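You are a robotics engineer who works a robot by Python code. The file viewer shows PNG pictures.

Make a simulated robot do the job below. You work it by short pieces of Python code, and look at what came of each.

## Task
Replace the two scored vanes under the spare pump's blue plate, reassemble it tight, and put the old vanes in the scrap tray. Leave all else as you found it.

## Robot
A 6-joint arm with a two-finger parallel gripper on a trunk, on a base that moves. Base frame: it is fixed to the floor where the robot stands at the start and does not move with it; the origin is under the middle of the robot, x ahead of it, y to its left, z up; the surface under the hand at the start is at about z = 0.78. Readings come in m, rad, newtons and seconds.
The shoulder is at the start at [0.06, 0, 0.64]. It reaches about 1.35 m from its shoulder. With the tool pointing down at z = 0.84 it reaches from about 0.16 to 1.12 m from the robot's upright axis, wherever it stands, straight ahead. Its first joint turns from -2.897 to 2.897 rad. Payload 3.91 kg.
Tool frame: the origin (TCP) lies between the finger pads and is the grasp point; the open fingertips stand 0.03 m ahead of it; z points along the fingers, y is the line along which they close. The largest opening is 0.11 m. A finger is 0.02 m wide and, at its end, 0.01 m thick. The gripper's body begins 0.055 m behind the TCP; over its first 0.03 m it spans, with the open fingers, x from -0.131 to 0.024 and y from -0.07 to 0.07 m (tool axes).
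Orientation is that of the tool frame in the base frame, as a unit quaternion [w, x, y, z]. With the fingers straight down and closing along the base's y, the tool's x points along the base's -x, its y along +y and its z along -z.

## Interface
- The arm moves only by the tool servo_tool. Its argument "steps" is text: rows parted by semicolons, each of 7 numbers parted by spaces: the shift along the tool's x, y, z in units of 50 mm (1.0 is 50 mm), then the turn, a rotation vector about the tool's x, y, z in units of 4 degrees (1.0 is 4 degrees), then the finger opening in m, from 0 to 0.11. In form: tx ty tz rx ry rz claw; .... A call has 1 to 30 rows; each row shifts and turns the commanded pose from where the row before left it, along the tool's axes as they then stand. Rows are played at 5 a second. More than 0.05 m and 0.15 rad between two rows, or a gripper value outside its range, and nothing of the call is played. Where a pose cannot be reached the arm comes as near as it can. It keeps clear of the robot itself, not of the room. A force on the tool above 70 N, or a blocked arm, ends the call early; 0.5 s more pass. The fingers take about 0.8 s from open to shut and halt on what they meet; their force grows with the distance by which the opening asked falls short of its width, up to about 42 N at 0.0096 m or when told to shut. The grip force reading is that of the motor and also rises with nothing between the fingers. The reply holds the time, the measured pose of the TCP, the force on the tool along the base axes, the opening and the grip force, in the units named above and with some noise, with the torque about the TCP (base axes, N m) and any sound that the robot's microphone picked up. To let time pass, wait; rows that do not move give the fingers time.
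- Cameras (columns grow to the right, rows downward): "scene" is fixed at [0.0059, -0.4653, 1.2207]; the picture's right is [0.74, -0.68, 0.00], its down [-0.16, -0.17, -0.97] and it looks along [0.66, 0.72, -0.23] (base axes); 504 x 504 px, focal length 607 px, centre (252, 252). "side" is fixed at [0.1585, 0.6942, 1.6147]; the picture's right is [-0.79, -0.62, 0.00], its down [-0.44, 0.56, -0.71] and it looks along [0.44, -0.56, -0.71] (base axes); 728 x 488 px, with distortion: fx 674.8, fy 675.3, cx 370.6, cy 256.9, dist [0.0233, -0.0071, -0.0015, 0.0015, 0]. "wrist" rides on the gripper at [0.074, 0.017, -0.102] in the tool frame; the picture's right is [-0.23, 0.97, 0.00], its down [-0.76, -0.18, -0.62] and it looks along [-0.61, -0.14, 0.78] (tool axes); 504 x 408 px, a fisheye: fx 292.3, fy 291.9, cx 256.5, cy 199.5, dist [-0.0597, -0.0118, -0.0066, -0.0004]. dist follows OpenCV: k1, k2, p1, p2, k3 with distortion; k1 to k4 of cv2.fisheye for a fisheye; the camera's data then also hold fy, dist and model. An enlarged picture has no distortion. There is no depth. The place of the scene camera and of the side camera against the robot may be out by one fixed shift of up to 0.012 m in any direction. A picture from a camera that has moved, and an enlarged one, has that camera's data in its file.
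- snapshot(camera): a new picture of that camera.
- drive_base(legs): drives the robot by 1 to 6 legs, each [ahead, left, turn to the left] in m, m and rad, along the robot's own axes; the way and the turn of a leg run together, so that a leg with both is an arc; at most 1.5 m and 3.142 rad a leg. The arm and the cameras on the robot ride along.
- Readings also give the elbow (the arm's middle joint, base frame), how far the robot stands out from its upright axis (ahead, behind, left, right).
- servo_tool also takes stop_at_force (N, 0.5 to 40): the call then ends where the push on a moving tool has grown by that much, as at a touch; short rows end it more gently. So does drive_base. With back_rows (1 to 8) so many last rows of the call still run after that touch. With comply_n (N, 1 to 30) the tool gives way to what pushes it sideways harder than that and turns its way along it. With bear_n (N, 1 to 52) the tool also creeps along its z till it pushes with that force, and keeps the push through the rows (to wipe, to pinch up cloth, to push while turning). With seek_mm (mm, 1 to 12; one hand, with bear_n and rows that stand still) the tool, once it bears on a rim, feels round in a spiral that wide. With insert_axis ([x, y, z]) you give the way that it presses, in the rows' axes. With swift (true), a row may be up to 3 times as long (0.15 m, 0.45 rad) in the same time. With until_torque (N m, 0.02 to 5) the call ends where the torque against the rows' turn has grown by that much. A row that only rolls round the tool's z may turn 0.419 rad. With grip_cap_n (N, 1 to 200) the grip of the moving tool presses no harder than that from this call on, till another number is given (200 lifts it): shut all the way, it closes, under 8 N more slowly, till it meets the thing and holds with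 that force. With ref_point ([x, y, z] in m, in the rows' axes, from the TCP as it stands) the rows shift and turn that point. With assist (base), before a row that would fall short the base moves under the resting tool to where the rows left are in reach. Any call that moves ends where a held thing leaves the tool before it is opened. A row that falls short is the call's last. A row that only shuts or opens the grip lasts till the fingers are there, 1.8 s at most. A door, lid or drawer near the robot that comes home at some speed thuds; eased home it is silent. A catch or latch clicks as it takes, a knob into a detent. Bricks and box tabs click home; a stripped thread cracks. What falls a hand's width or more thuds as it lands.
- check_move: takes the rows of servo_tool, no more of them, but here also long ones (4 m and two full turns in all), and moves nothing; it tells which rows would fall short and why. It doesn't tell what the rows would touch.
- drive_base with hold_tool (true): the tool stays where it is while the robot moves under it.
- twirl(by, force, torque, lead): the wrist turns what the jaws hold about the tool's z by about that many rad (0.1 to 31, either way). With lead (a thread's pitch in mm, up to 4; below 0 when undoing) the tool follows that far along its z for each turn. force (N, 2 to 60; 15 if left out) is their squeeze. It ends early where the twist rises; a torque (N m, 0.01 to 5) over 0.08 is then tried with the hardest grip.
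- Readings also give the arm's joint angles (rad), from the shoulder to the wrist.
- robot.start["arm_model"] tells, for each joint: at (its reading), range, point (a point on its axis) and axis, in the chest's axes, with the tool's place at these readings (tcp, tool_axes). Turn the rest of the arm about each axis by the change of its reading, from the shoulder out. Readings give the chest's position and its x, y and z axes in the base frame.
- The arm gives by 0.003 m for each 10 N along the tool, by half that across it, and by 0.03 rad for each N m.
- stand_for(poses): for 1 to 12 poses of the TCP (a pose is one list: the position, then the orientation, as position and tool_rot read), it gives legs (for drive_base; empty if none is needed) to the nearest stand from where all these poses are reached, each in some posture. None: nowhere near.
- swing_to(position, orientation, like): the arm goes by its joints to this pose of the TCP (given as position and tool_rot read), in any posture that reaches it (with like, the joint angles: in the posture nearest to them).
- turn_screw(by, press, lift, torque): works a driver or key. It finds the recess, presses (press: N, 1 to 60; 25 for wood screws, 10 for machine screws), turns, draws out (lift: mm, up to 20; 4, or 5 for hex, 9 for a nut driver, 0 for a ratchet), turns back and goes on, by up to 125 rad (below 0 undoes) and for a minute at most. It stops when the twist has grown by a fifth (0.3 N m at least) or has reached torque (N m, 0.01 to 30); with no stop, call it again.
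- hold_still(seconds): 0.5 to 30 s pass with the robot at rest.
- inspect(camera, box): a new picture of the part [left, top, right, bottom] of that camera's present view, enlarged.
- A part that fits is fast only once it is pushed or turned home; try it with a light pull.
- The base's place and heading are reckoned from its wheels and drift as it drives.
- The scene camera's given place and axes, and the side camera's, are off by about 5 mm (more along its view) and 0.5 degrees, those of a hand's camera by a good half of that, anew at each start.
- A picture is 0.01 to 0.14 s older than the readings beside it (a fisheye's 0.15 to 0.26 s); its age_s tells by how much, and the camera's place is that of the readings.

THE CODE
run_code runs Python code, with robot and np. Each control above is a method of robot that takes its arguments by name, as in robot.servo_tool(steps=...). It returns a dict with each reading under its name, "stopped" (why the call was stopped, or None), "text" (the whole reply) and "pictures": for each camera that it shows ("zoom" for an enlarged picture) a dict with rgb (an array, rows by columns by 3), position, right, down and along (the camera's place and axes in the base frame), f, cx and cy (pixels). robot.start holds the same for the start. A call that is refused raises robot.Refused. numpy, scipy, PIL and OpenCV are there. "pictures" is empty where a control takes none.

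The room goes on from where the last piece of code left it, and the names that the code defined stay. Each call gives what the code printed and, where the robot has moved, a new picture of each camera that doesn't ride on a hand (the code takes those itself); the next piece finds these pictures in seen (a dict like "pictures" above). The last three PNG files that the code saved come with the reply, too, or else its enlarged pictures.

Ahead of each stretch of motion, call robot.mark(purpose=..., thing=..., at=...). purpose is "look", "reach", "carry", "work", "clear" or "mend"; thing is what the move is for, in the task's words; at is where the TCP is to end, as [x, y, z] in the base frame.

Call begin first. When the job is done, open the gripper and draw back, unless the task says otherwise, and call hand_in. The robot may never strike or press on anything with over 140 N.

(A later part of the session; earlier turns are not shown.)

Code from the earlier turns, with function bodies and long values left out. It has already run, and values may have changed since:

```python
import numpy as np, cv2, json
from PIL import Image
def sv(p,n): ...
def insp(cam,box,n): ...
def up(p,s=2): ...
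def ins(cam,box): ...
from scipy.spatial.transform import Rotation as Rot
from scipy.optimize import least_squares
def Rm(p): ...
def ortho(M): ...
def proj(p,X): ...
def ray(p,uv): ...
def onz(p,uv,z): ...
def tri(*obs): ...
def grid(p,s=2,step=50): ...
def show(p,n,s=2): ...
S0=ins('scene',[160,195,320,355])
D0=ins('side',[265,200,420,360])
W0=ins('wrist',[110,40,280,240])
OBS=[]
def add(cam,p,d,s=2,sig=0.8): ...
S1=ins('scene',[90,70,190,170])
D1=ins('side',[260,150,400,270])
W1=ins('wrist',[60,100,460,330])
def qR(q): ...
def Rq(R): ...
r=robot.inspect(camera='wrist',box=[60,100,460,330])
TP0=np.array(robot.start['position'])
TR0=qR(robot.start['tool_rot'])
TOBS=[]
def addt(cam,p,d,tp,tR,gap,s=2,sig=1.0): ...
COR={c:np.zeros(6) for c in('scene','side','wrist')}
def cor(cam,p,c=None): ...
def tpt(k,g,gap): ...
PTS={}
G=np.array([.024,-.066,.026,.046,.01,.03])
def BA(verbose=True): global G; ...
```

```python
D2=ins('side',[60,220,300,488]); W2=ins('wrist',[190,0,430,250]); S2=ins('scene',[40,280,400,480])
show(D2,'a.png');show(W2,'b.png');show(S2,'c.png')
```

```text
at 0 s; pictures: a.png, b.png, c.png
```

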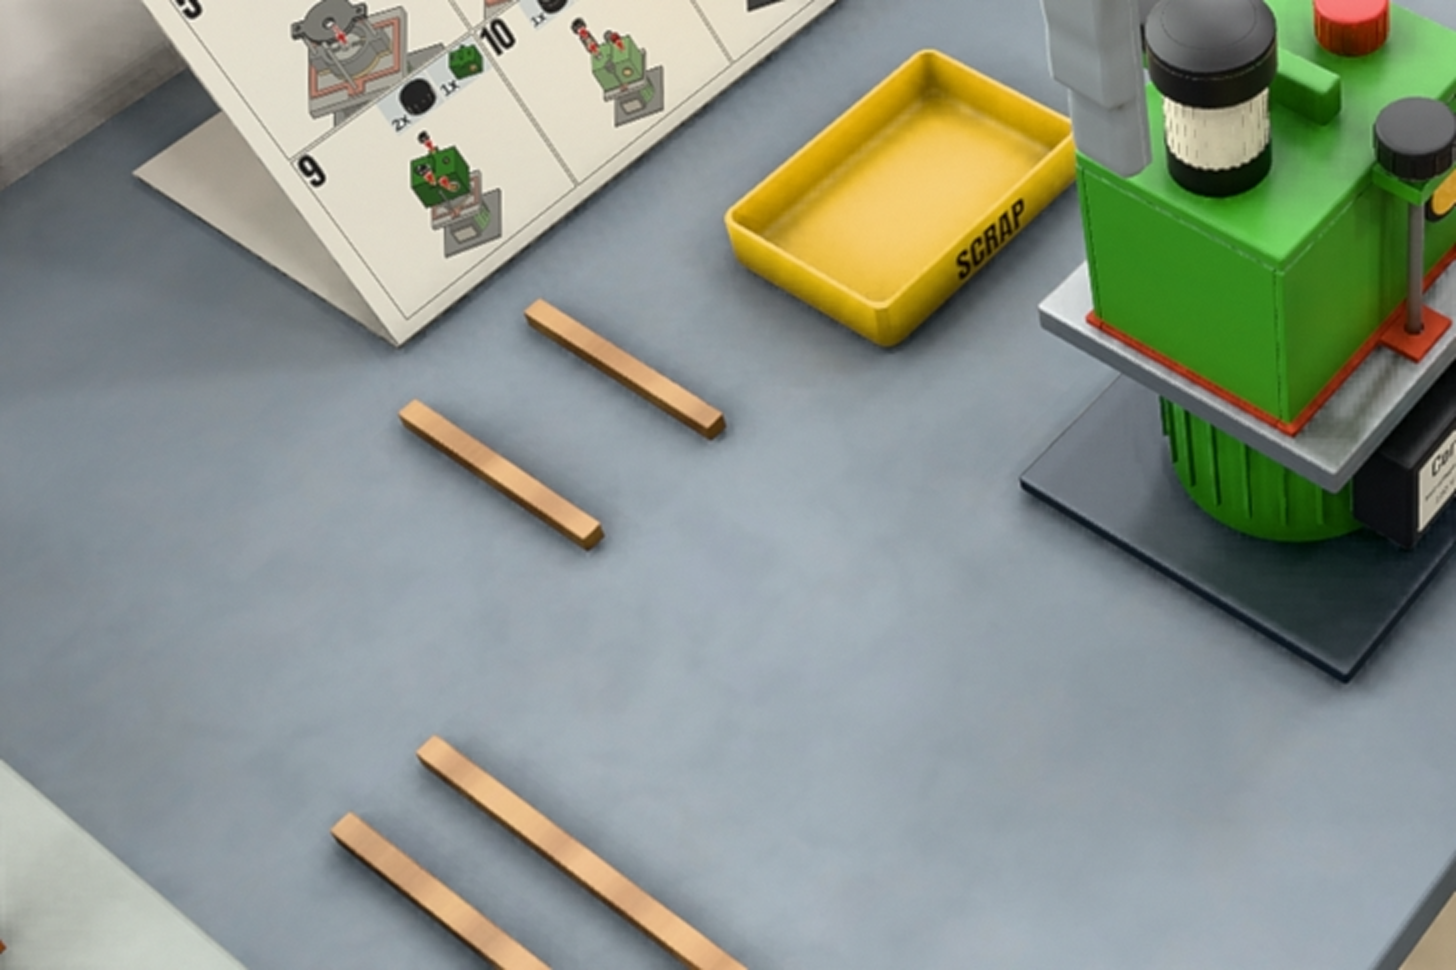

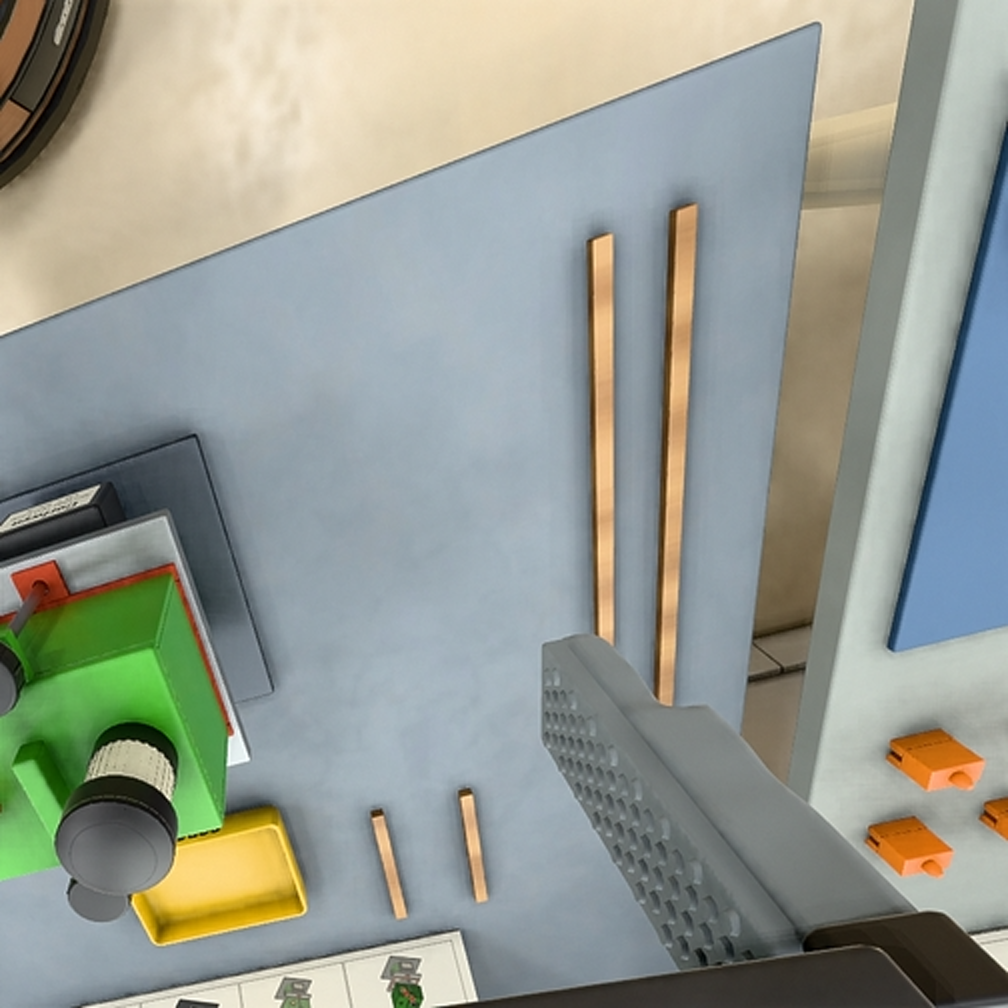

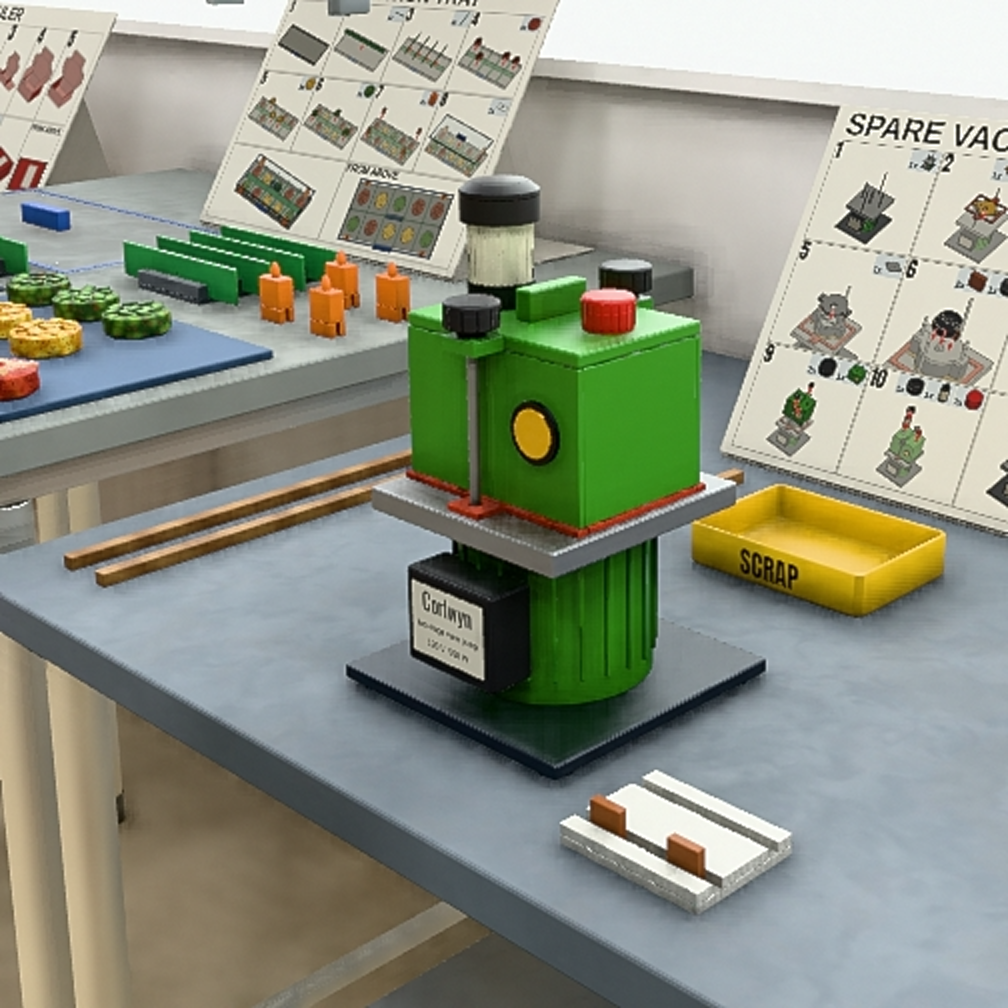

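```python
SV=ins('scene',[230,405,330,480]); DV=ins('side',[405,265,490,335])
add('scene',SV,dict(hFR=(298,361),hFL=(51,230),hBL=(223,135),hBR=(467,251),hFRb=(298,394)),s=1)
add('side',DV,dict(hFL=(394,412),hFR=(572,181),hBR=(331,66),hBL=(145,285),hFLb=(392,436)),s=1)
add('wrist',W0,dict(hFR=(53,340),hFL=(233,271),hBL=(325,436),hBR=(159,491)))
add('scene',S2,dict(b3n=(100,572),b4n=(68,556),pFL=(347,661),pFR=(555,765),pBR=(766,659)),sig=1)
add('wrist',W2,dict(b3n=(602,238),b4n=(686,208),b1n=(378,817),b1f=(402,918),b2n=(466,796),b2f=(481,901),pFL=(195,438),pBL=(272,691)),sig=1)
add('side',D2,dict(b1n=(717,420),b1f=(533,306),b2n=(595,531),b2f=(407,408),pBL=(1021,478),pFL=(1346,672)),sig=1)
add('side',D0,dict(pFR=(1203,790)))
add('wrist',W0,dict(pFR=(364,331)))
BA()
for k,v in PTS.items(): print(k,v)
def h(uv,s=2): return ((uv[0]+.5)/s-.5,(uv[1]+.5)/s-.5)
def T(*obs): return tri(*[(cor(c,p),h(uv,s)) for c,p,uv,s in obs])
def Z(c,p,uv,z,s=2): return onz(cor(c,p),h(uv,s),z)
print('filter top',T(('scene',S0,(367,82),2),('side',D0,(598,148),2),('wrist',W0,(627,828),2)))
print('handle FL top',T(('scene',S0,(407,327),2),('side',D0,(791,279),2),('wrist',W0,(516,668),2)))
print('handle FR top',T(('scene',S0,(436,336),2),('side',D0,(816,250),2),('wrist',W0,(478,684),2)))
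print('handle BR',Z('scene',S0,(563,307),1.0135),'BL',Z('scene',S0,(535,299),1.0135))
print('tray',[Z('side',D2,uv,.808) for uv in[(927,46),(720,215),(880,315)]],[Z('scene',S2,uv,.808) for uv in[(690,520),(858,581),(948,531),(781,483)]])
print('long far',Z('side',D2,(428,745),.79),Z('side',D2,(342,822),.79))
print('sheet',Z('side',D2,(398,348),.78),Z('scene',S2,(720,455),.78))
print('table',Z('wrist',W2,(820,22),.78),Z('wrist',W2,(0,336),.78),Z('wrist',W2,(741,730),.78))
print('vane1',T(('scene',SV,(277,264),1),('side',DV,(488,172),1)),'vane2',T(('scene',SV,(138,193),1),('side',DV,(387,300),1)))
```

```text
rms 0.6675491978292303 G [ 0.0235 -0.0629  0.0248  0.0452  0.0096  0.0298]
scene [-8.3098 -0.2686 18.8997] [ 0.2566  0.2172 -0.0378]
side [-2.3983  0.6148  2.6048] [-0.227   0.0766 -0.3138]
wrist [ 1.6745 -4.3001  6.9408] [0.0363 0.3737 0.0327]
  out wrist nB [-0.3131  2.171 ]
  out scene Lp [ 4.7002 -0.6355]
cBL [0.6276 0.2831 0.9982]
cBR [0.6354 0.1541 0.9968]
cFL [0.5379 0.2778 0.9959]
cFR [0.5454 0.149  0.9962]
fBL [0.6546 0.2887 0.8995]
fFL [0.5128 0.2823 0.9011]
fFR [0.5217 0.1417 0.9013]
gBL [0.6329 0.2844 0.9048]
gFL [0.5345 0.2791 0.9056]
gFR [0.5427 0.1463 0.9056]
nB [0.6421 0.2186 1.0146]
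nF [0.5294 0.2126 1.0141]
red [0.5888 0.1745 1.0137]
tabL [0.5196 0.2236 0.9066]
tabR [0.5215 0.2001 0.9054]
b1f [0.903  0.367  0.7973]
b1n [0.7886 0.3603 0.7983]
b2f [0.9017 0.4355 0.794 ]
b2n [0.785  0.4285 0.7967]
b3n [0.4625 0.5129 0.7946]
b4n [0.46   0.5521 0.7944]
hBL [0.5446 0.0925 0.7959]
hBR [0.5492 0.0085 0.7962]
hFL [0.4787 0.0886 0.7952]
hFR [0.4837 0.0044 0.7955]
pBL [0.6666 0.3023 0.7959]
pFL [0.5008 0.2935 0.7981]
pFR [0.5097 0.1288 0.7971]
filter top (array([0.5828, 0.2549, 1.0651]), [0.5, 1.3, 1.7])
handle FL top (array([0.5634, 0.2207, 1.0132]), [2.4, 1.6, 4.0])
handle FR top (array([0.5646, 0.21  , 1.0133]), [1.2, 1.5, 2.6])
handle BR [0.6081 0.2128 1.0135] BL [0.6089 0.2238 1.0135]
tray [array([0.8777, 0.1479, 0.808 ]), array([0.8707, 0.2847, 0.808 ]), array([0.7696, 0.282 , 0.808 ])] [array([0.7788, 0.2994, 0.808 ]), array([0.7803, 0.1581, 0.808 ]), array([0.8888, 0.171 , 0.808 ]), array([0.8781, 0.3067, 0.808 ])]
long far [0.761  0.5299 0.79  ] [0.7592 0.5697 0.79  ]
sheet [0.9464 0.4126 0.78  ] [0.9512 0.4348 0.78  ]
table [0.408  0.6088 0.78  ] [0.4316 0.2004 0.78  ] [0.7836 0.6332 0.78  ]
vane1 (array([0.496 , 0.024 , 0.8074]), [0.1, 0.1]) vane2 (array([0.4932, 0.0713, 0.8075]), [0.1, 0.1])
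at 0 s; pictures: 023_zoom.png, 024_zoom.png
```

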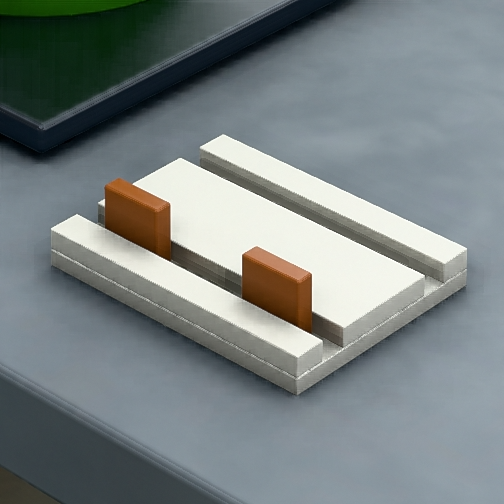

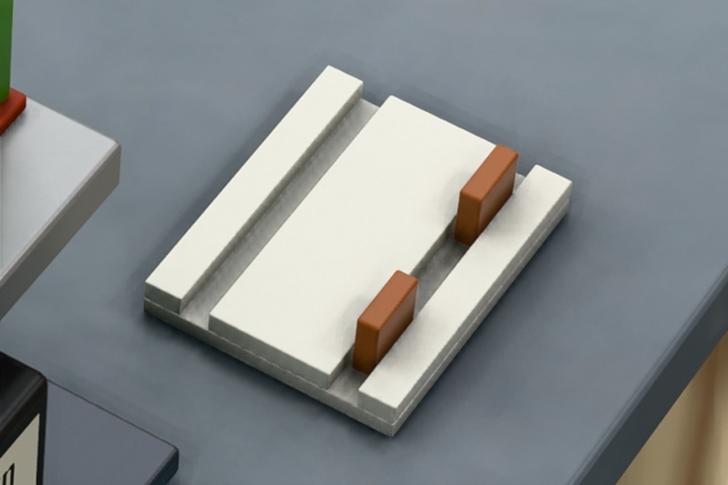

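```python
DOWN=np.diag([-1.,1,-1])
def RY(deg): return Rot.from_euler('z',deg,degrees=True).as_matrix()@DOWN
def yawof(R): return np.degrees(np.arctan2(-R[0,1],R[1,1]))
ST=dict(p=TP0.copy(),R=TR0.copy(),gap=.11,cp=TP0.copy(),cR=TR0.copy(),cg=.11)
LOG=[]
def upd(r,sync=False,pr=True):
    ST['p']=np.array(r['position']); ST['R']=qR(r['tool_rot']); ST['gap']=r['finger_gap']; ST['r']=r; LOG.append({k:v for k,v in r.items() if k!='pictures'})
    if sync: ST['cp']=ST['p'].copy(); ST['cR']=ST['R'].copy()
    if pr:
        print(f"t={r['time']} p={ST['p']} yaw={yawof(ST['R']):.2f} tilt={np.degrees(ST['R'][:2,2]).round(2)} F={r['force']} T={r['torque']} gap={r['finger_gap']} gf={r['finger_force']} j6={r['joint angles'][-1]} stop={r['stopped']} d={((ST['p']-ST['cp'])*1000).round(1)}")
        known={'stopped','text','pictures','time','position','tool_rot','force','torque','finger_gap','finger_force','joint angles','elbow','robot x, y, heading','stands out','chest position','chest axes'}
        ex={k:v for k,v in r.items() if k not in known}
        if ex: print('   ',ex)
    return r
def rows_from(poses,p=None,R=None):
    p=ST['cp'].copy() if p is None else p; R=ST['cR'].copy() if R is None else R; rows=[]
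    for P,Q,g in poses:
        t=R.T@(P-p)/.05; w=np.degrees(Rot.from_matrix(R.T@Q).as_rotvec())/4
        rows.append(' '.join(f'{v:.5f}' for v in (*t,*w))+f' {g:.4f}'); p=np.array(P); R=Q
    return rows
def plan(wps,vmax=.045,wmax=.135,acc=.016,blend=.03,vend=.004):
    # wps: (pos, R or yaw or None, gap or None); rounded corners, eased ends
    P=[ST['cp'].copy()];Q=[ST['cR'].copy()];Gp=[ST['cg']]
    for w in wps:
        w=list(w)+[None]*(3-len(w))
        P.append(np.array(w[0],float)); Q.append(Q[-1] if w[1] is None else (RY(w[1]) if np.isscalar(w[1]) else w[1])); Gp.append(Gp[-1] if w[2] is None else w[2])
    n=len(P); rv=[Rot.from_matrix(Q[i].T@Q[i+1]).as_rotvec() for i in range(n-1)]
    L=[max(np.linalg.norm(P[i+1]-P[i]),np.linalg.norm(rv[i])*vmax/wmax,1e-6) for i in range(n-1)]
    S=np.concatenate([[0],np.cumsum(L)])
    def lin(s):
        i=min(max(np.searchsorted(S,s,side='right')-1,0),n-2); u=(s-S[i])/L[i]
        return P[i]+u*(P[i+1]-P[i]),Q[i]@Rot.from_rotvec(u*rv[i]).as_matrix(),Gp[i]+u*(Gp[i+1]-Gp[i])
    def at(s):
        for i in range(1,n-1):
            b=min(blend,.45*L[i-1],.45*L[i])
            if abs(s-S[i])<b:
                u=(s-S[i]+b)/(2*b); a,_,_=lin(S[i]-b); c,_,_=lin(S[i]+b); _,R,g=lin(s)
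                return (1-u)**2*a+2*u*(1-u)*P[i]+u*u*c,R,g
        return lin(s)
    tot=S[-1]; N=1
    while True:
        st=np.array([min(vmax,acc*(i+.7),vend+acc*.75*(N-1-i)) for i in range(N)])
        if st.sum()>=tot: break
        N+=1
    ss=np.cumsum(st)*tot/st.sum()
    return [at(min(s,tot)) for s in ss]
def play(poses,sync=False,**kw):
    r=None
    for i in range(0,len(poses),30):
        ch=poses[i:i+30]; rows=rows_from(ch)
        r=robot.servo_tool(steps='; '.join(rows),**kw)
        ST['cp'],ST['cR'],ST['cg']=np.array(ch[-1][0]),ch[-1][1],ch[-1][2]
        upd(r,sync=sync or bool(r['stopped']))
        if r['stopped']: break
    return r
def go(*wps,kw={},**k): return play(plan(wps,**k),**kw)
def grip(g,n=1,**kw): return play([(ST['cp'],ST['cR'],g)]*n,**kw)
def mark(pu,th,at): robot.mark(purpose=pu,thing=th,at=[round(float(v),4) for v in at])
def look(cam,X,half):
    # enlarged picture round a world point, half = metres
    p=robot.snapshot(camera=cam)['pictures'][cam]; q=cor(cam,p); c=proj(q,X)[0]; d=np.linalg.norm(np.array(X)-q['position']); hp=max(half/d*p['f'],20)
    H,W=p['rgb'].shape[:2]; hy=hp*(.667 if cam=='side' else 1)
    b=[max(0,c[0]-hp),max(0,c[1]-hy),min(W,c[0]+hp),min(H,c[1]+hy)]
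    z=ins(cam,[int(round(v)) for v in b]); z['tp']=ST['p'].copy(); z['tR']=ST['R'].copy(); z['gap']=ST['gap']; return z
YAW=3.3
tgt=[.5294,.2126,1.075]
mark('reach','front black nut of the pump cover',[.5294,.2126,1.031])
r=go(([.525,.225,1.13],YAW,.056),(tgt,YAW,.05))
print(r['text'])
W3=look('wrist',[.56,.215,.99],.09); show(W3,'a.png')
S3=look('scene',[.54,.2126,1.06],.08); show(S3,'b.png')
D3=look('side',[.54,.2126,1.04],.12); show(D3,'c.png')
```

```text
t=3.1 p=[0.5281 0.211  1.0775] yaw=3.32 tilt=[-0.23 -0.01] F=[0.6, 0.1, 0.7] T=[0.01, 0.01, 0.0] gap=0.0508 gf=0.2 j6=0.365 stop=None d=[-1.3 -1.6  2.5]
    {"joints allow a turn about the tool's z of": [2.618, -3.316]}
time: 3.1
position: [0.5281, 0.211, 1.0775]
tool_rot: [-0.002, -0.029, 1.0, 0.0]
force: [0.6, 0.1, 0.7]
torque: [0.01, 0.01, 0.0]
finger_gap: 0.0508
finger_force: 0.2
joint angles: [-0.424, -0.138, 0.0, 1.7, 0.0, 1.58, 0.365]
elbow: [0.0254, -0.0149, 1.232]
joints allow a turn about the tool's z of: [2.618, -3.316]
robot x, y, heading: [-0.0015, 0.0014, 0.002]
stands out: [0.665, 0.305, 0.305, 0.305]
chest position: [0.0615, 0.0007, 0.6408]
chest axes: [[1.0, 0.0, -0.0022], [0.0, 1.0, -0.0005], [0.0022, 0.0005, 1.0]]
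at 3 s; pictures: scene, side, a.png, b.png, c.png
```

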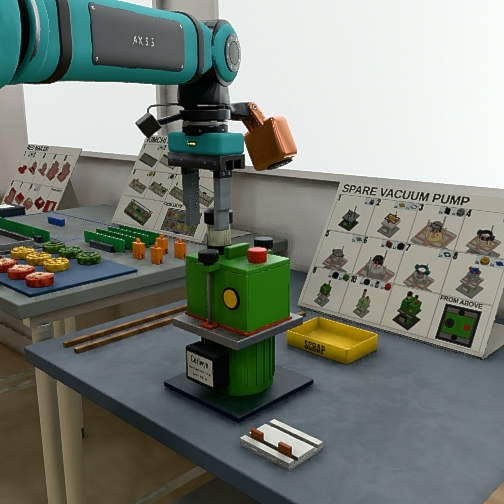

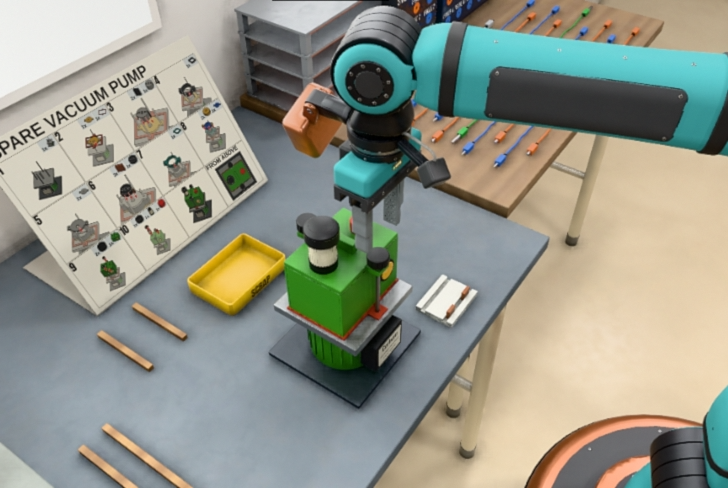

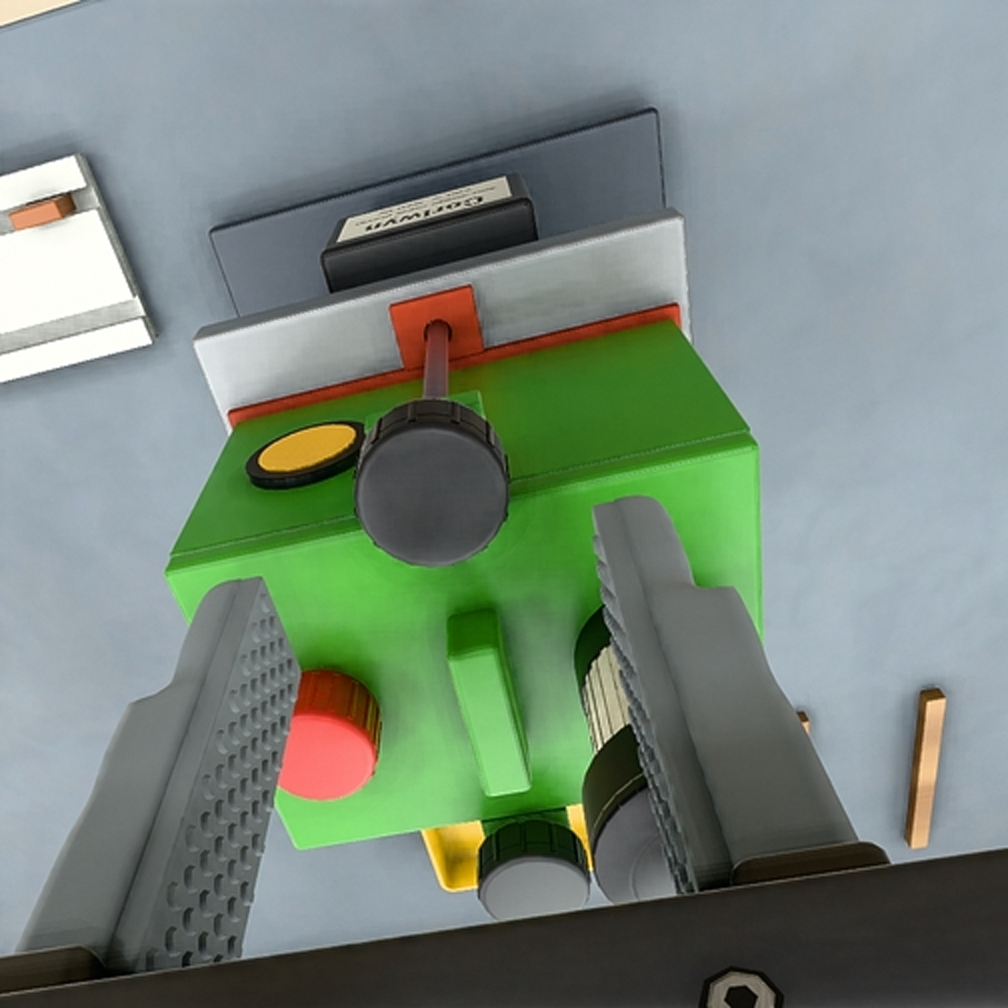

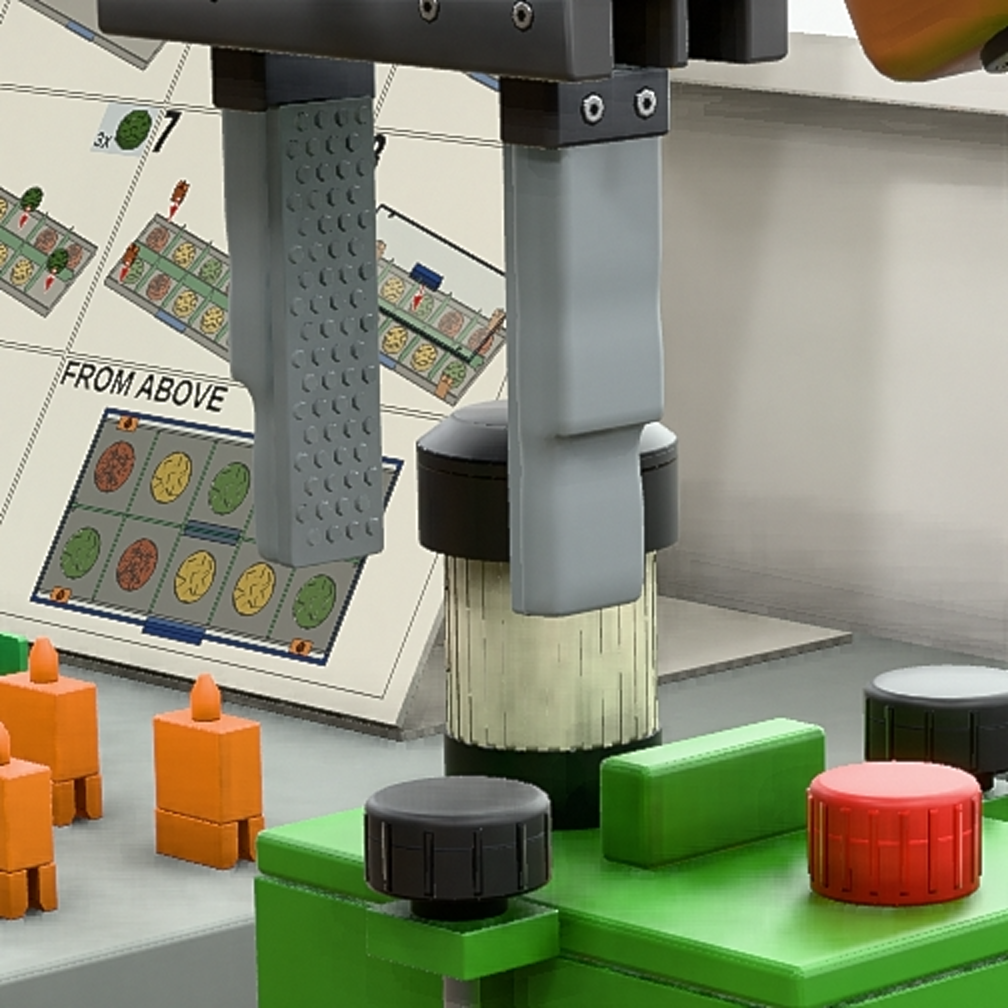

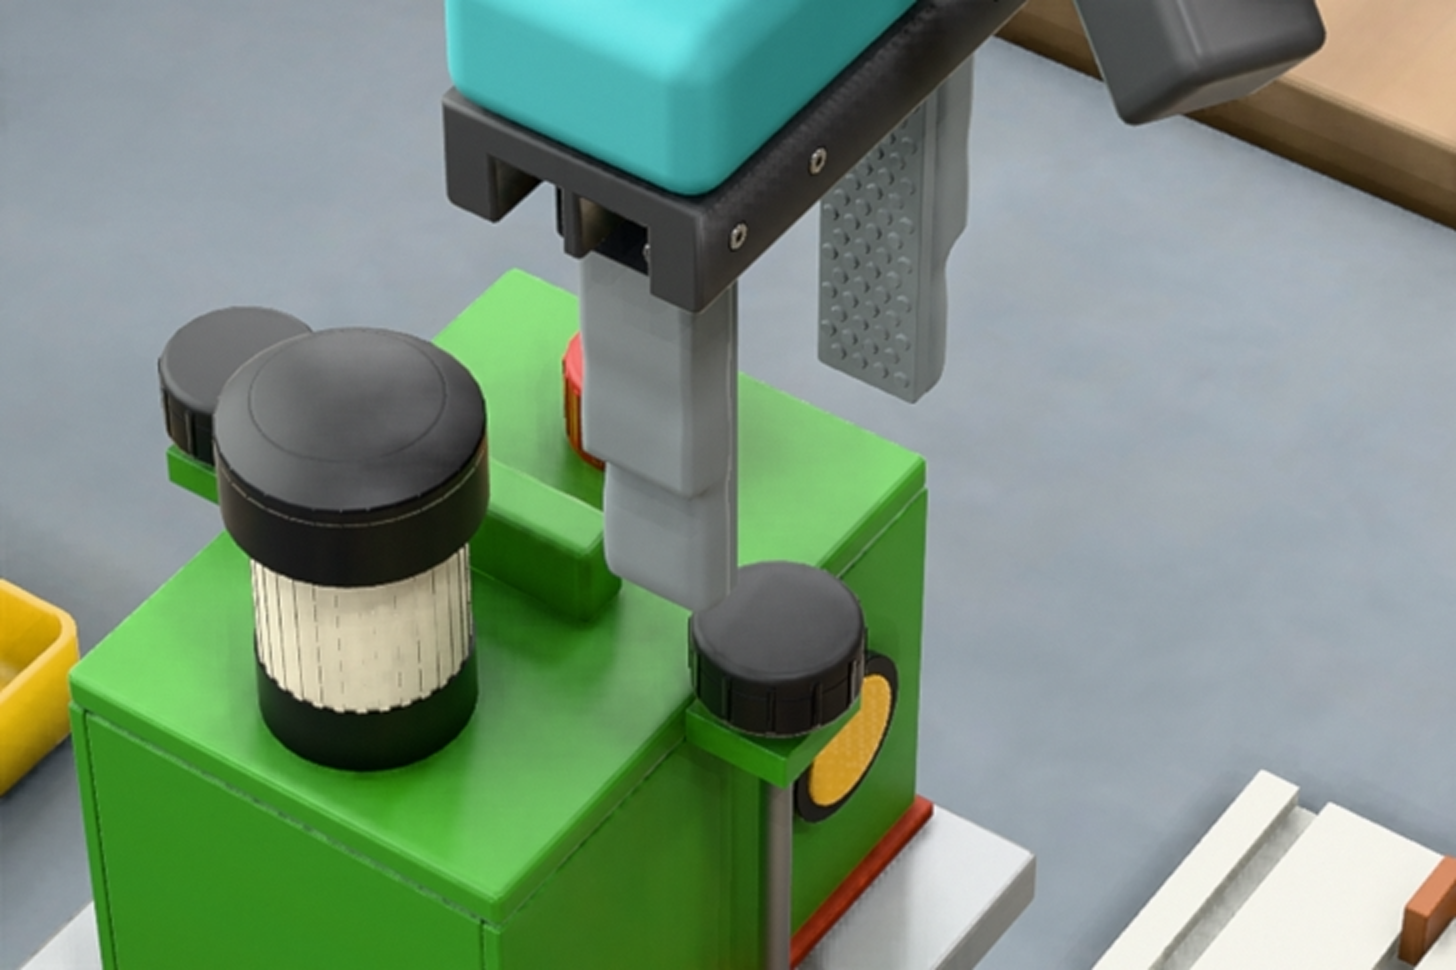

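```python
add('wrist',W3,dict(cFL=(757,447),cFR=(165,574),cBR=(297,850),fFL=(684,216),fFR=(192,340),gFL=(678,306),gFR=(228,414),tabR=(389,306),tabL=(472,287),nF=(432,496),pFL=(657,110),pFR=(209,232),hFL=(77,155),hBL=(153,343),b2n=(933,697),b2f=(917,847)),sig=1.0)
add('side',D3,dict(cFL=(495,903),cFR=(925,459),cBR=(514,268),cBL=(69,676),nF=(778,621),nB=(239,357),gFR=(933,806),fFR=(1034,855)),sig=1.0)
add('scene',S3,dict(nF=(457,799),nB=(948,684),red=(894,785),cFL=(257,835)),sig=1.0)
OBS[:]=[o for o in OBS if not(o[0]=='wrist' and o[3]=='nB')]
TOBS[:]=[o for o in TOBS if not(o[0]=='scene' and o[3]=='Lp')]
a=(ST['p'],ST['R'],ST['gap'])
addt('side',D3,dict(s1=(738,236),s2=(817,160)),*a,sig=.7)
addt('scene',S3,dict(s3=(428,6),s4=(522,14)),*a,sig=.7)
addt('side',D3,dict(Rp=(915,404),Rm=(818,358)),*a,sig=1.5)
addt('scene',S3,dict(Lm=(384,552),Rp=(513,612)),*a,sig=1.5)
addt('wrist',W3,dict(Lp=(591,505),Rp=(261,575),Rm=(302,672)),*a,sig=2)
BA()
for k,v in PTS.items(): print(k,v)
```

```text
rms 0.8736496852539434 G [ 0.0235 -0.0642  0.0254  0.0462  0.0094  0.0299]
scene [-7.4363  2.0708  2.0361] [ 0.3365  0.0976 -0.1778]
side [-5.6562  0.2046 -7.5008] [-0.1412 -0.2667 -0.232 ]
wrist [ 2.0512 -3.8209  4.5826] [-0.2361  0.5403  0.1146]
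  out wrist cFR [ 1.6049 -2.1047]
  out wrist cBR [ 0.7712 -2.923 ]
  out side s3 [-0.0323 -1.7849]
  out side Rp [-3.622   1.2315]
  out side Lp [ 1.8086 -4.3007]
  out wrist Rp [ 3.2661 -3.9164]
  out wrist Rm [ 1.8027 -5.263 ]
cBL [0.6279 0.2821 0.9951]
cBR [0.6367 0.15   0.9932]
cFL [0.5376 0.2761 0.9921]
cFR [0.545  0.1448 0.9928]
fBL [0.6544 0.2877 0.896 ]
fFL [0.5118 0.2805 0.8961]
fFR [0.5205 0.1374 0.8964]
gBL [0.6325 0.2834 0.9014]
gFL [0.5337 0.2773 0.9008]
gFR [0.5417 0.142  0.9006]
nB [0.6452 0.2166 1.0117]
nF [0.5289 0.2098 1.0112]
red [0.5892 0.1709 1.0105]
tabL [0.5186 0.2207 0.9016]
tabR [0.5203 0.1969 0.9006]
b1f [0.9047 0.3665 0.7921]
b1n [0.7892 0.3598 0.7933]
b2f [0.9035 0.4357 0.7892]
b2n [0.7876 0.4282 0.7891]
b3n [0.4599 0.5151 0.7886]
b4n [0.4574 0.5548 0.7885]
hBL [0.543  0.0871 0.7893]
hBR [0.5475 0.0017 0.7897]
hFL [0.476  0.0833 0.7889]
hFR [ 0.4809 -0.0023  0.7891]
pBL [0.6659 0.3013 0.791 ]
pFL [0.4987 0.2917 0.7918]
pFR [0.5078 0.1238 0.7903]
at 3 s; pictures: none, as the robot has not moved
```

```python
ST['cp']=ST['p'].copy(); ST['cR']=ST['R'].copy()
r=go(([.5289,.2098,1.0285],YAW,.042))
W4=look('wrist',[.529,.21,1.005],.04); show(W4,'a.png')
r=grip(0.0,n=1,grip_cap_n=15)
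S4=look('scene',[.529,.21,1.01],.04); show(S4,'b.png')
W5=look('wrist',[.529,.21,1.005],.04); show(W5,'c.png')
```

```text
t=4.5 p=[0.5291 0.2092 1.0278] yaw=3.44 tilt=[-0.01  0.23] F=[-0.1, 0.0, 0.4] T=[-0.02, -0.01, 0.0] gap=0.0424 gf=0.0 j6=0.36 stop=None d=[ 0.2 -0.6 -0.7]
    {"joints allow a turn about the tool's z of": [2.618, -3.316]}
t=6.0 p=[0.5287 0.2094 1.028 ] yaw=3.44 tilt=[0.23 0.01] F=[-1.1, 0.5, 0.9] T=[0.06, -0.03, -0.02] gap=0.0296 gf=12.3 j6=0.361 stop=None d=[-0.2 -0.4 -0.5]
    {'mean force': [-0.03, 0.59, 0.04], "joints allow a turn about the tool's z of": [2.618, -3.316]}
at 6 s; pictures: scene, side, a.png, b.png, c.png
```

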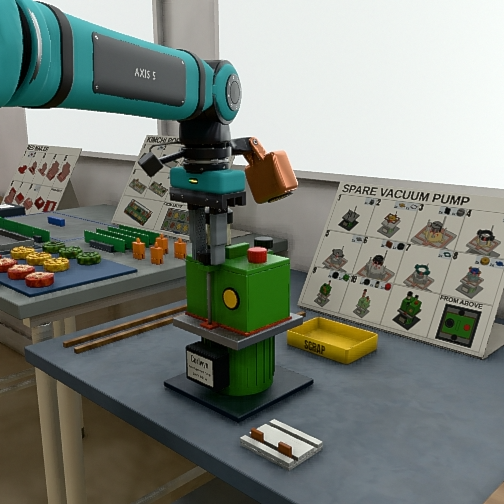

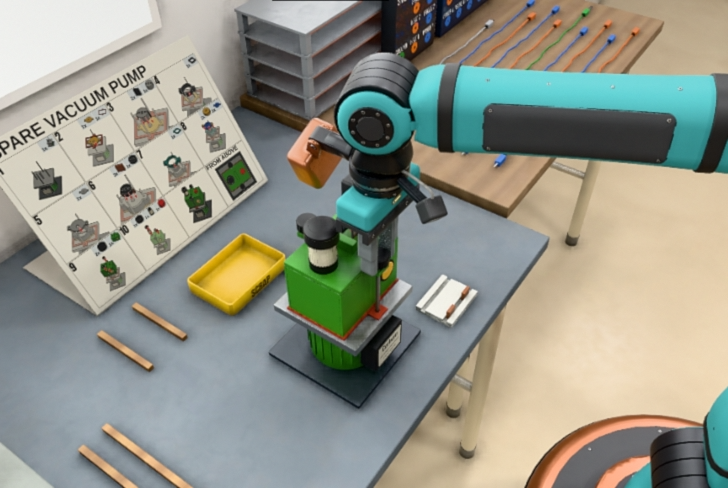

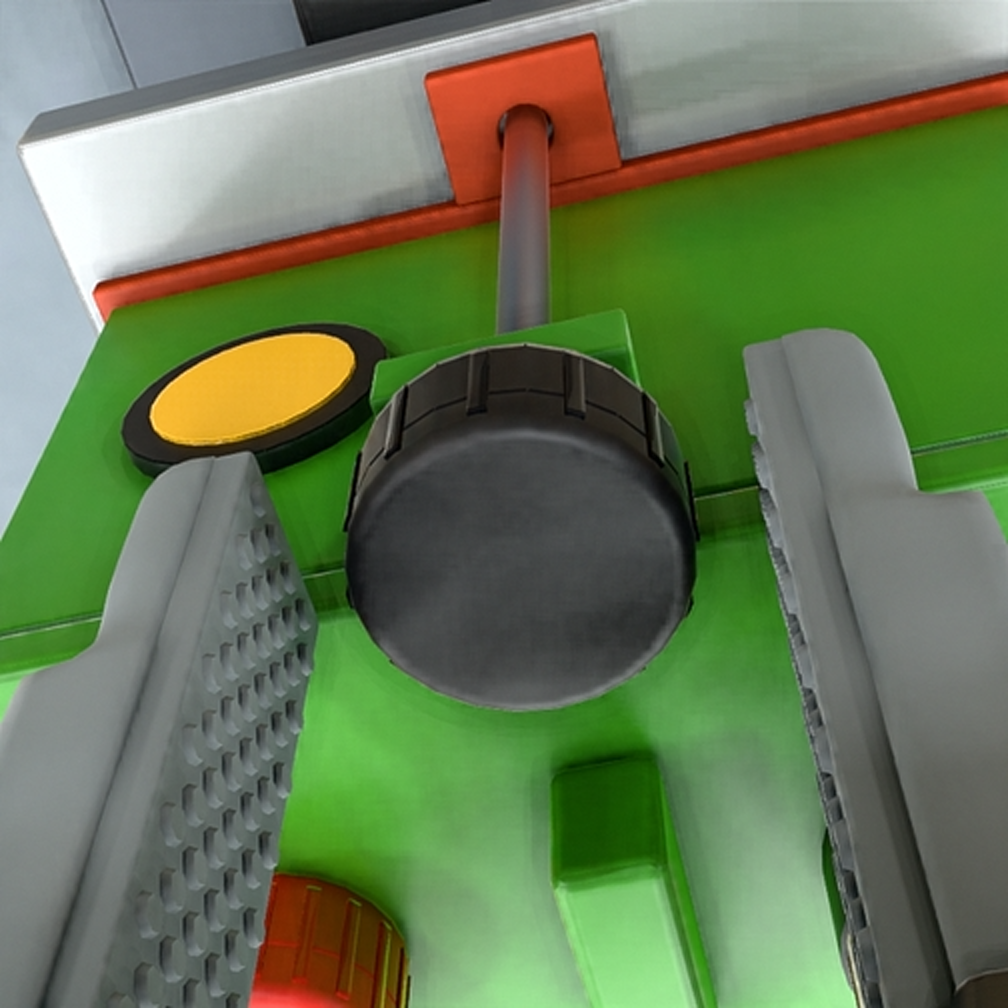

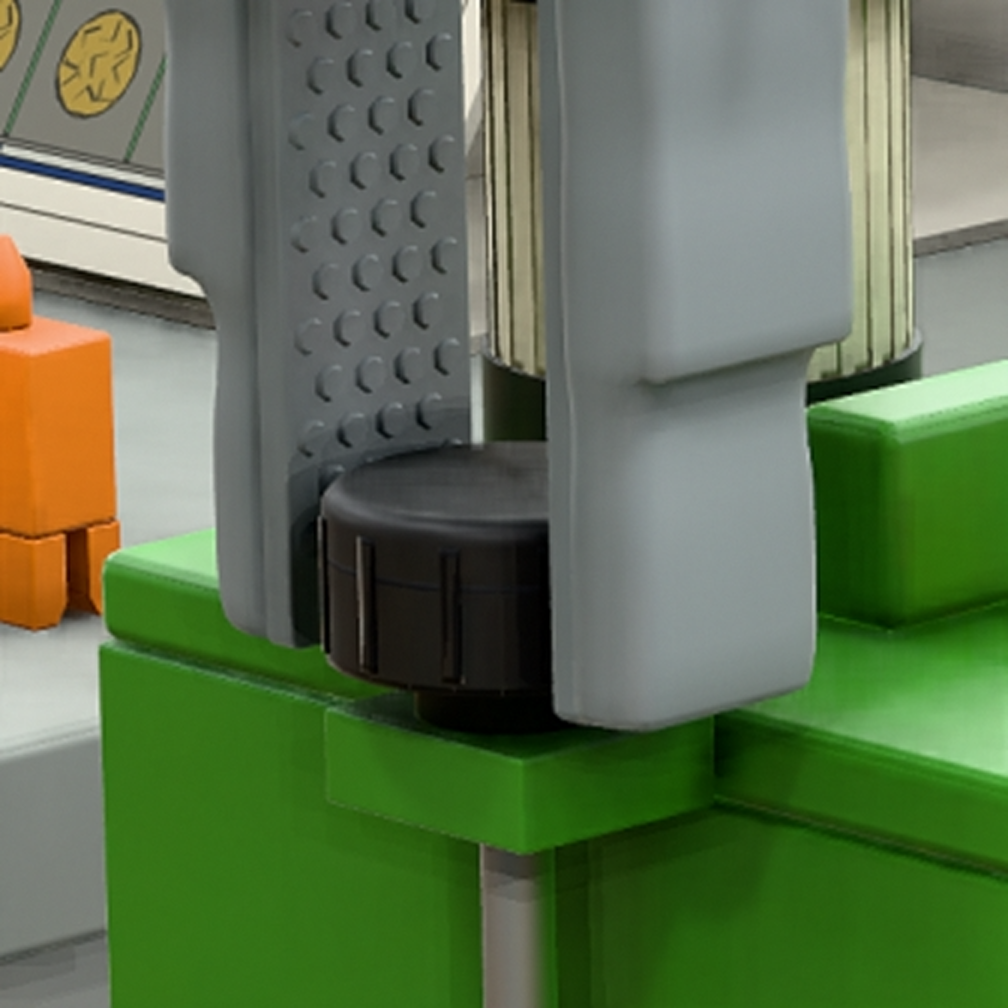

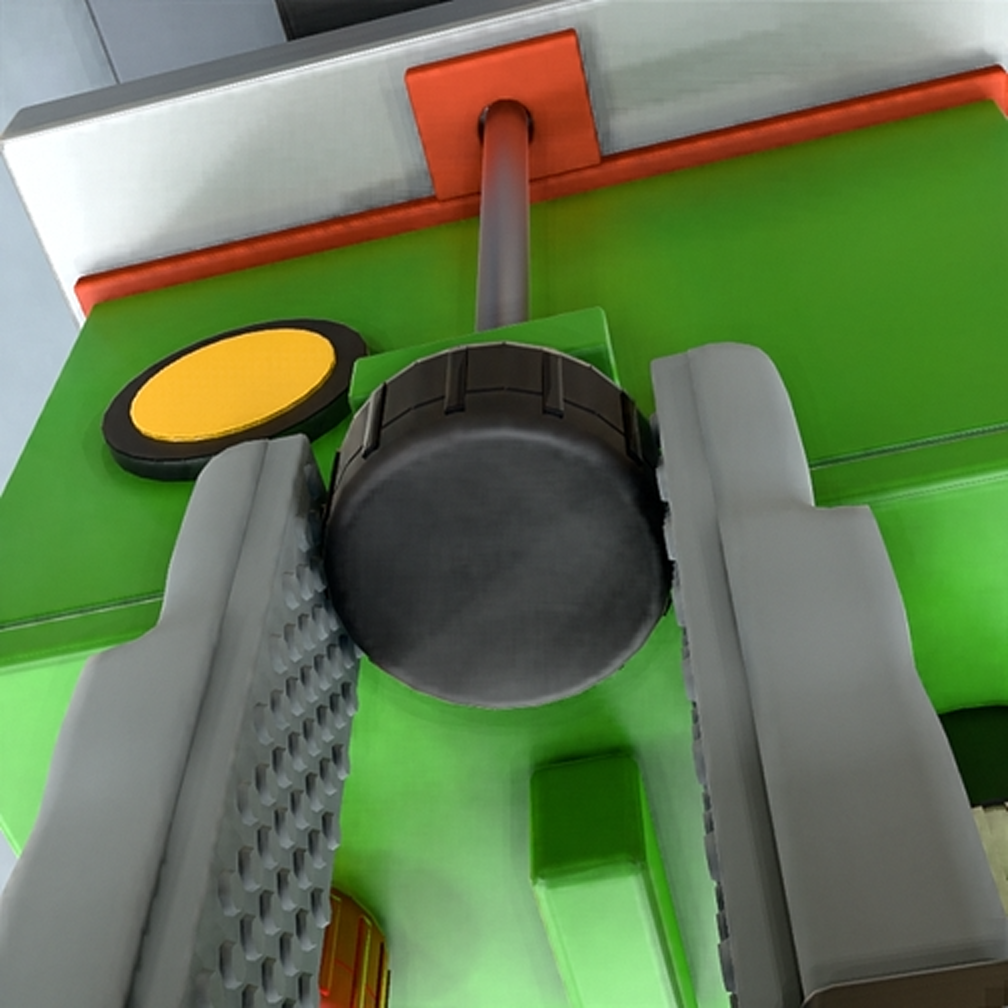

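```python
print(Z('wrist',W5,(498,572),1.0112),ST['p'])
SN0=ins('scene',[190,235,230,275])
mark('work','front black nut of the pump cover',[.529,.2095,1.036])
r=grip(0.0,n=1,grip_cap_n=200)
r=robot.twirl(by=-6.28,force=25,torque=1.0,lead=-1.5); upd(r,sync=True); print(r['text'])
SN1=ins('scene',[190,235,230,275])
Image.fromarray(np.hstack([SN0['rgb'],SN1['rgb']])).save('a.png')
W6=look('wrist',[.529,.21,1.005],.04); show(W6,'b.png')
```

```text
[0.5292 0.2093 1.0112] [0.5287 0.2094 1.028 ]
t=6.5 p=[0.5287 0.2094 1.028 ] yaw=3.44 tilt=[0.23 0.01] F=[-2.6, 0.7, 0.1] T=[0.04, 0.01, 0.01] gap=0.029 gf=41.5 j6=0.361 stop=None d=[-0.2 -0.4 -0.5]
    {'mean force': [-1.7, 0.85, 0.2], "joints allow a turn about the tool's z of": [2.618, -3.316]}
t=41.4 p=[0.5298 0.2104 1.0274] yaw=3.09 tilt=[0.69 0.02] F=[-0.1, -1.2, 0.1] T=[-0.01, -0.01, 0.0] gap=0.0451 gf=0.1 j6=0.367 stop=None d=[0. 0. 0.]
    {'mean force': [-0.41, 0.12, 0.2], 'fingers rolled': -6.283, 'strokes': 4}
time: 41.4
position: [0.5298, 0.2104, 1.0274]
tool_rot: [0.006, -0.027, 1.0, 0.0]
force: [-0.1, -1.2, 0.1]
mean force: [-0.41, 0.12, 0.2]
torque: [-0.01, -0.01, 0.0]
finger_gap: 0.0451
finger_force: 0.1
joint angles: [-0.424, -0.145, 0.0, 1.798, -0.005, 1.477, 0.367]
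elbow: [0.0242, -0.0143, 1.2342]
robot x, y, heading: [-0.0015, 0.0014, 0.002]
stands out: [0.664, 0.305, 0.305, 0.305]
chest position: [0.0615, 0.0008, 0.6408]
chest axes: [[1.0, 0.0, -0.0022], [0.0, 1.0, -0.0006], [0.0022, 0.0006, 1.0]]
fingers rolled: -6.283
strokes: 4
at 41 s; pictures: scene, side, a.png, b.png
```

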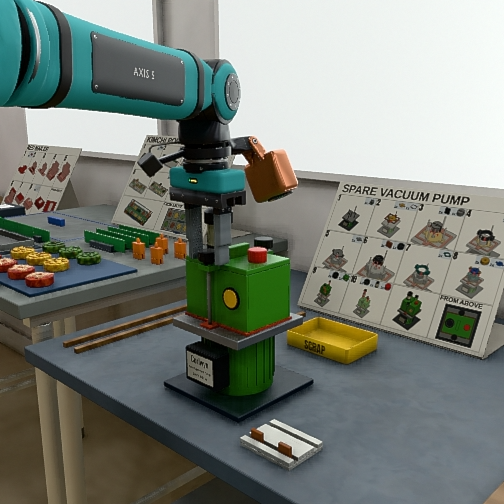

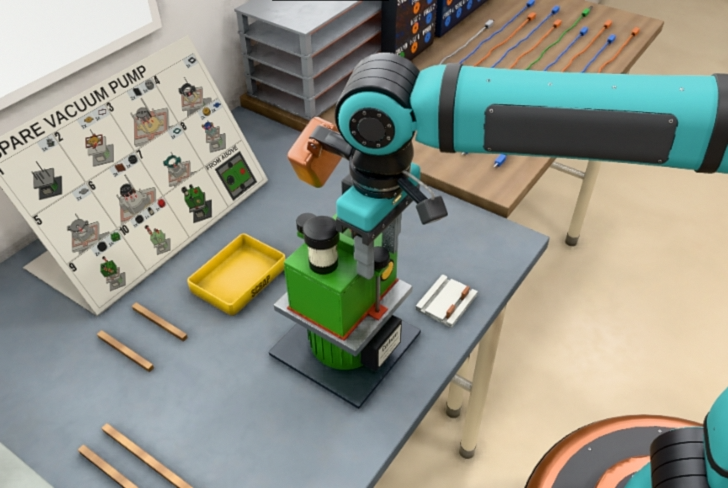

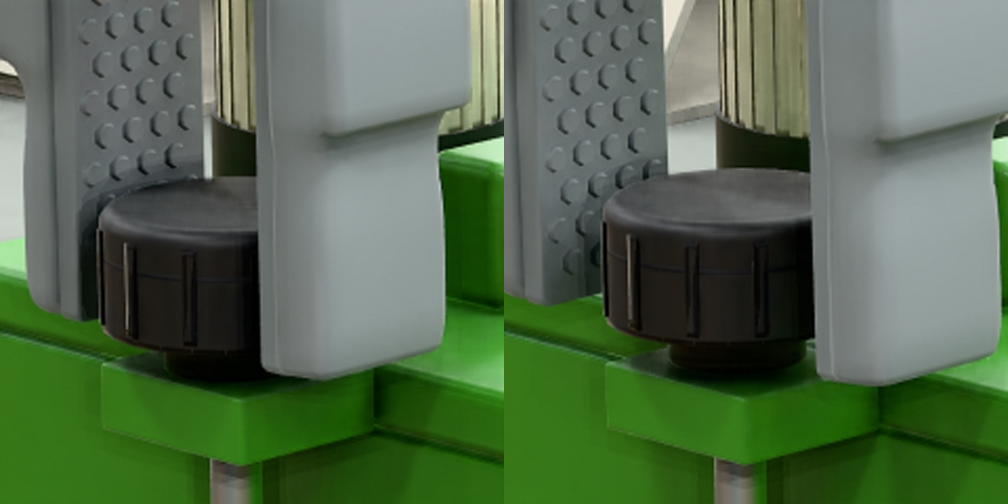

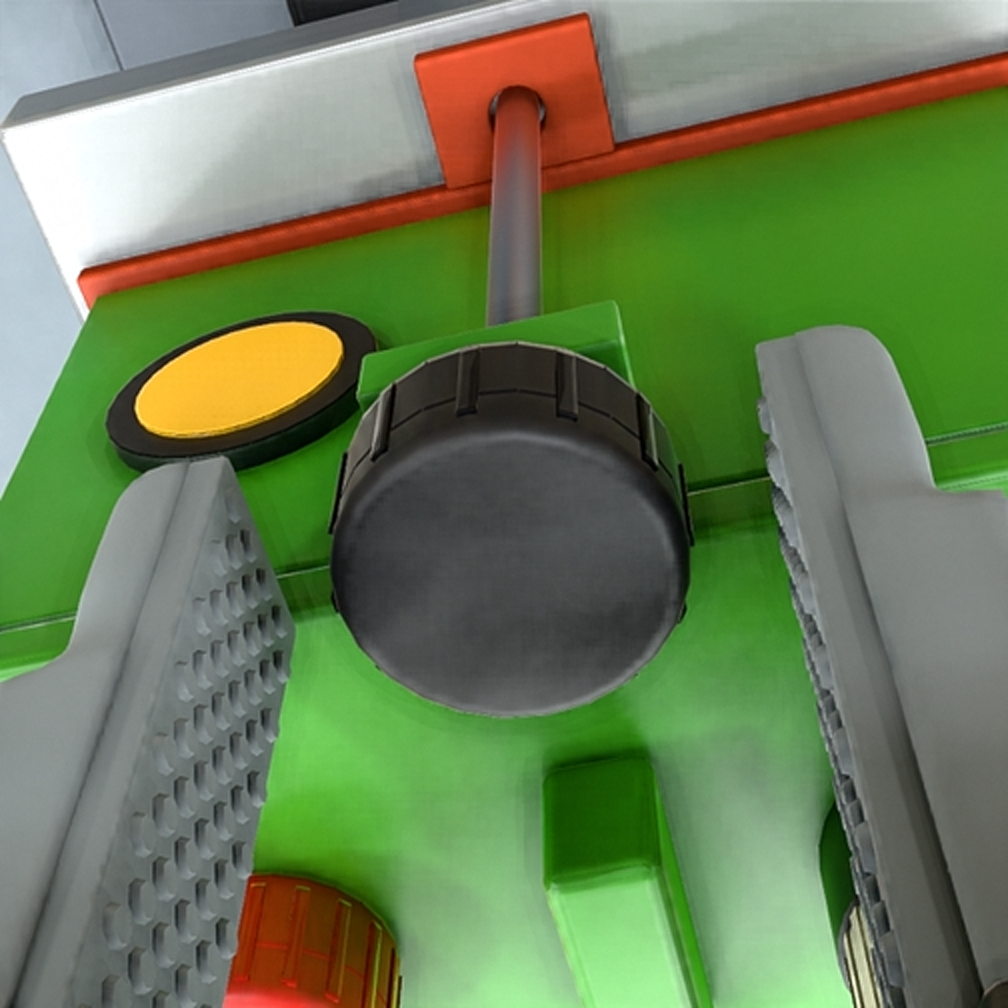

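```python
r=robot.twirl(by=-12.56,force=15,lead=-1.0); upd(r,sync=True)
SN2=ins('scene',[190,235,230,275])
Image.fromarray(np.hstack([SN0['rgb'],SN2['rgb']])).save('a.png')
```

```text
t=103.9 p=[0.5292 0.2103 1.0296] yaw=2.51 tilt=[ 1.16 -0.66] F=[0.3, -0.2, -0.3] T=[0.03, -0.02, -0.02] gap=0.0455 gf=0.0 j6=0.389 stop=None d=[0. 0. 0.]
    {'mean force': [-0.24, 0.18, 0.09], 'fingers rolled': -12.566, 'strokes': 6}
at 104 s; pictures: scene, side, a.png
```

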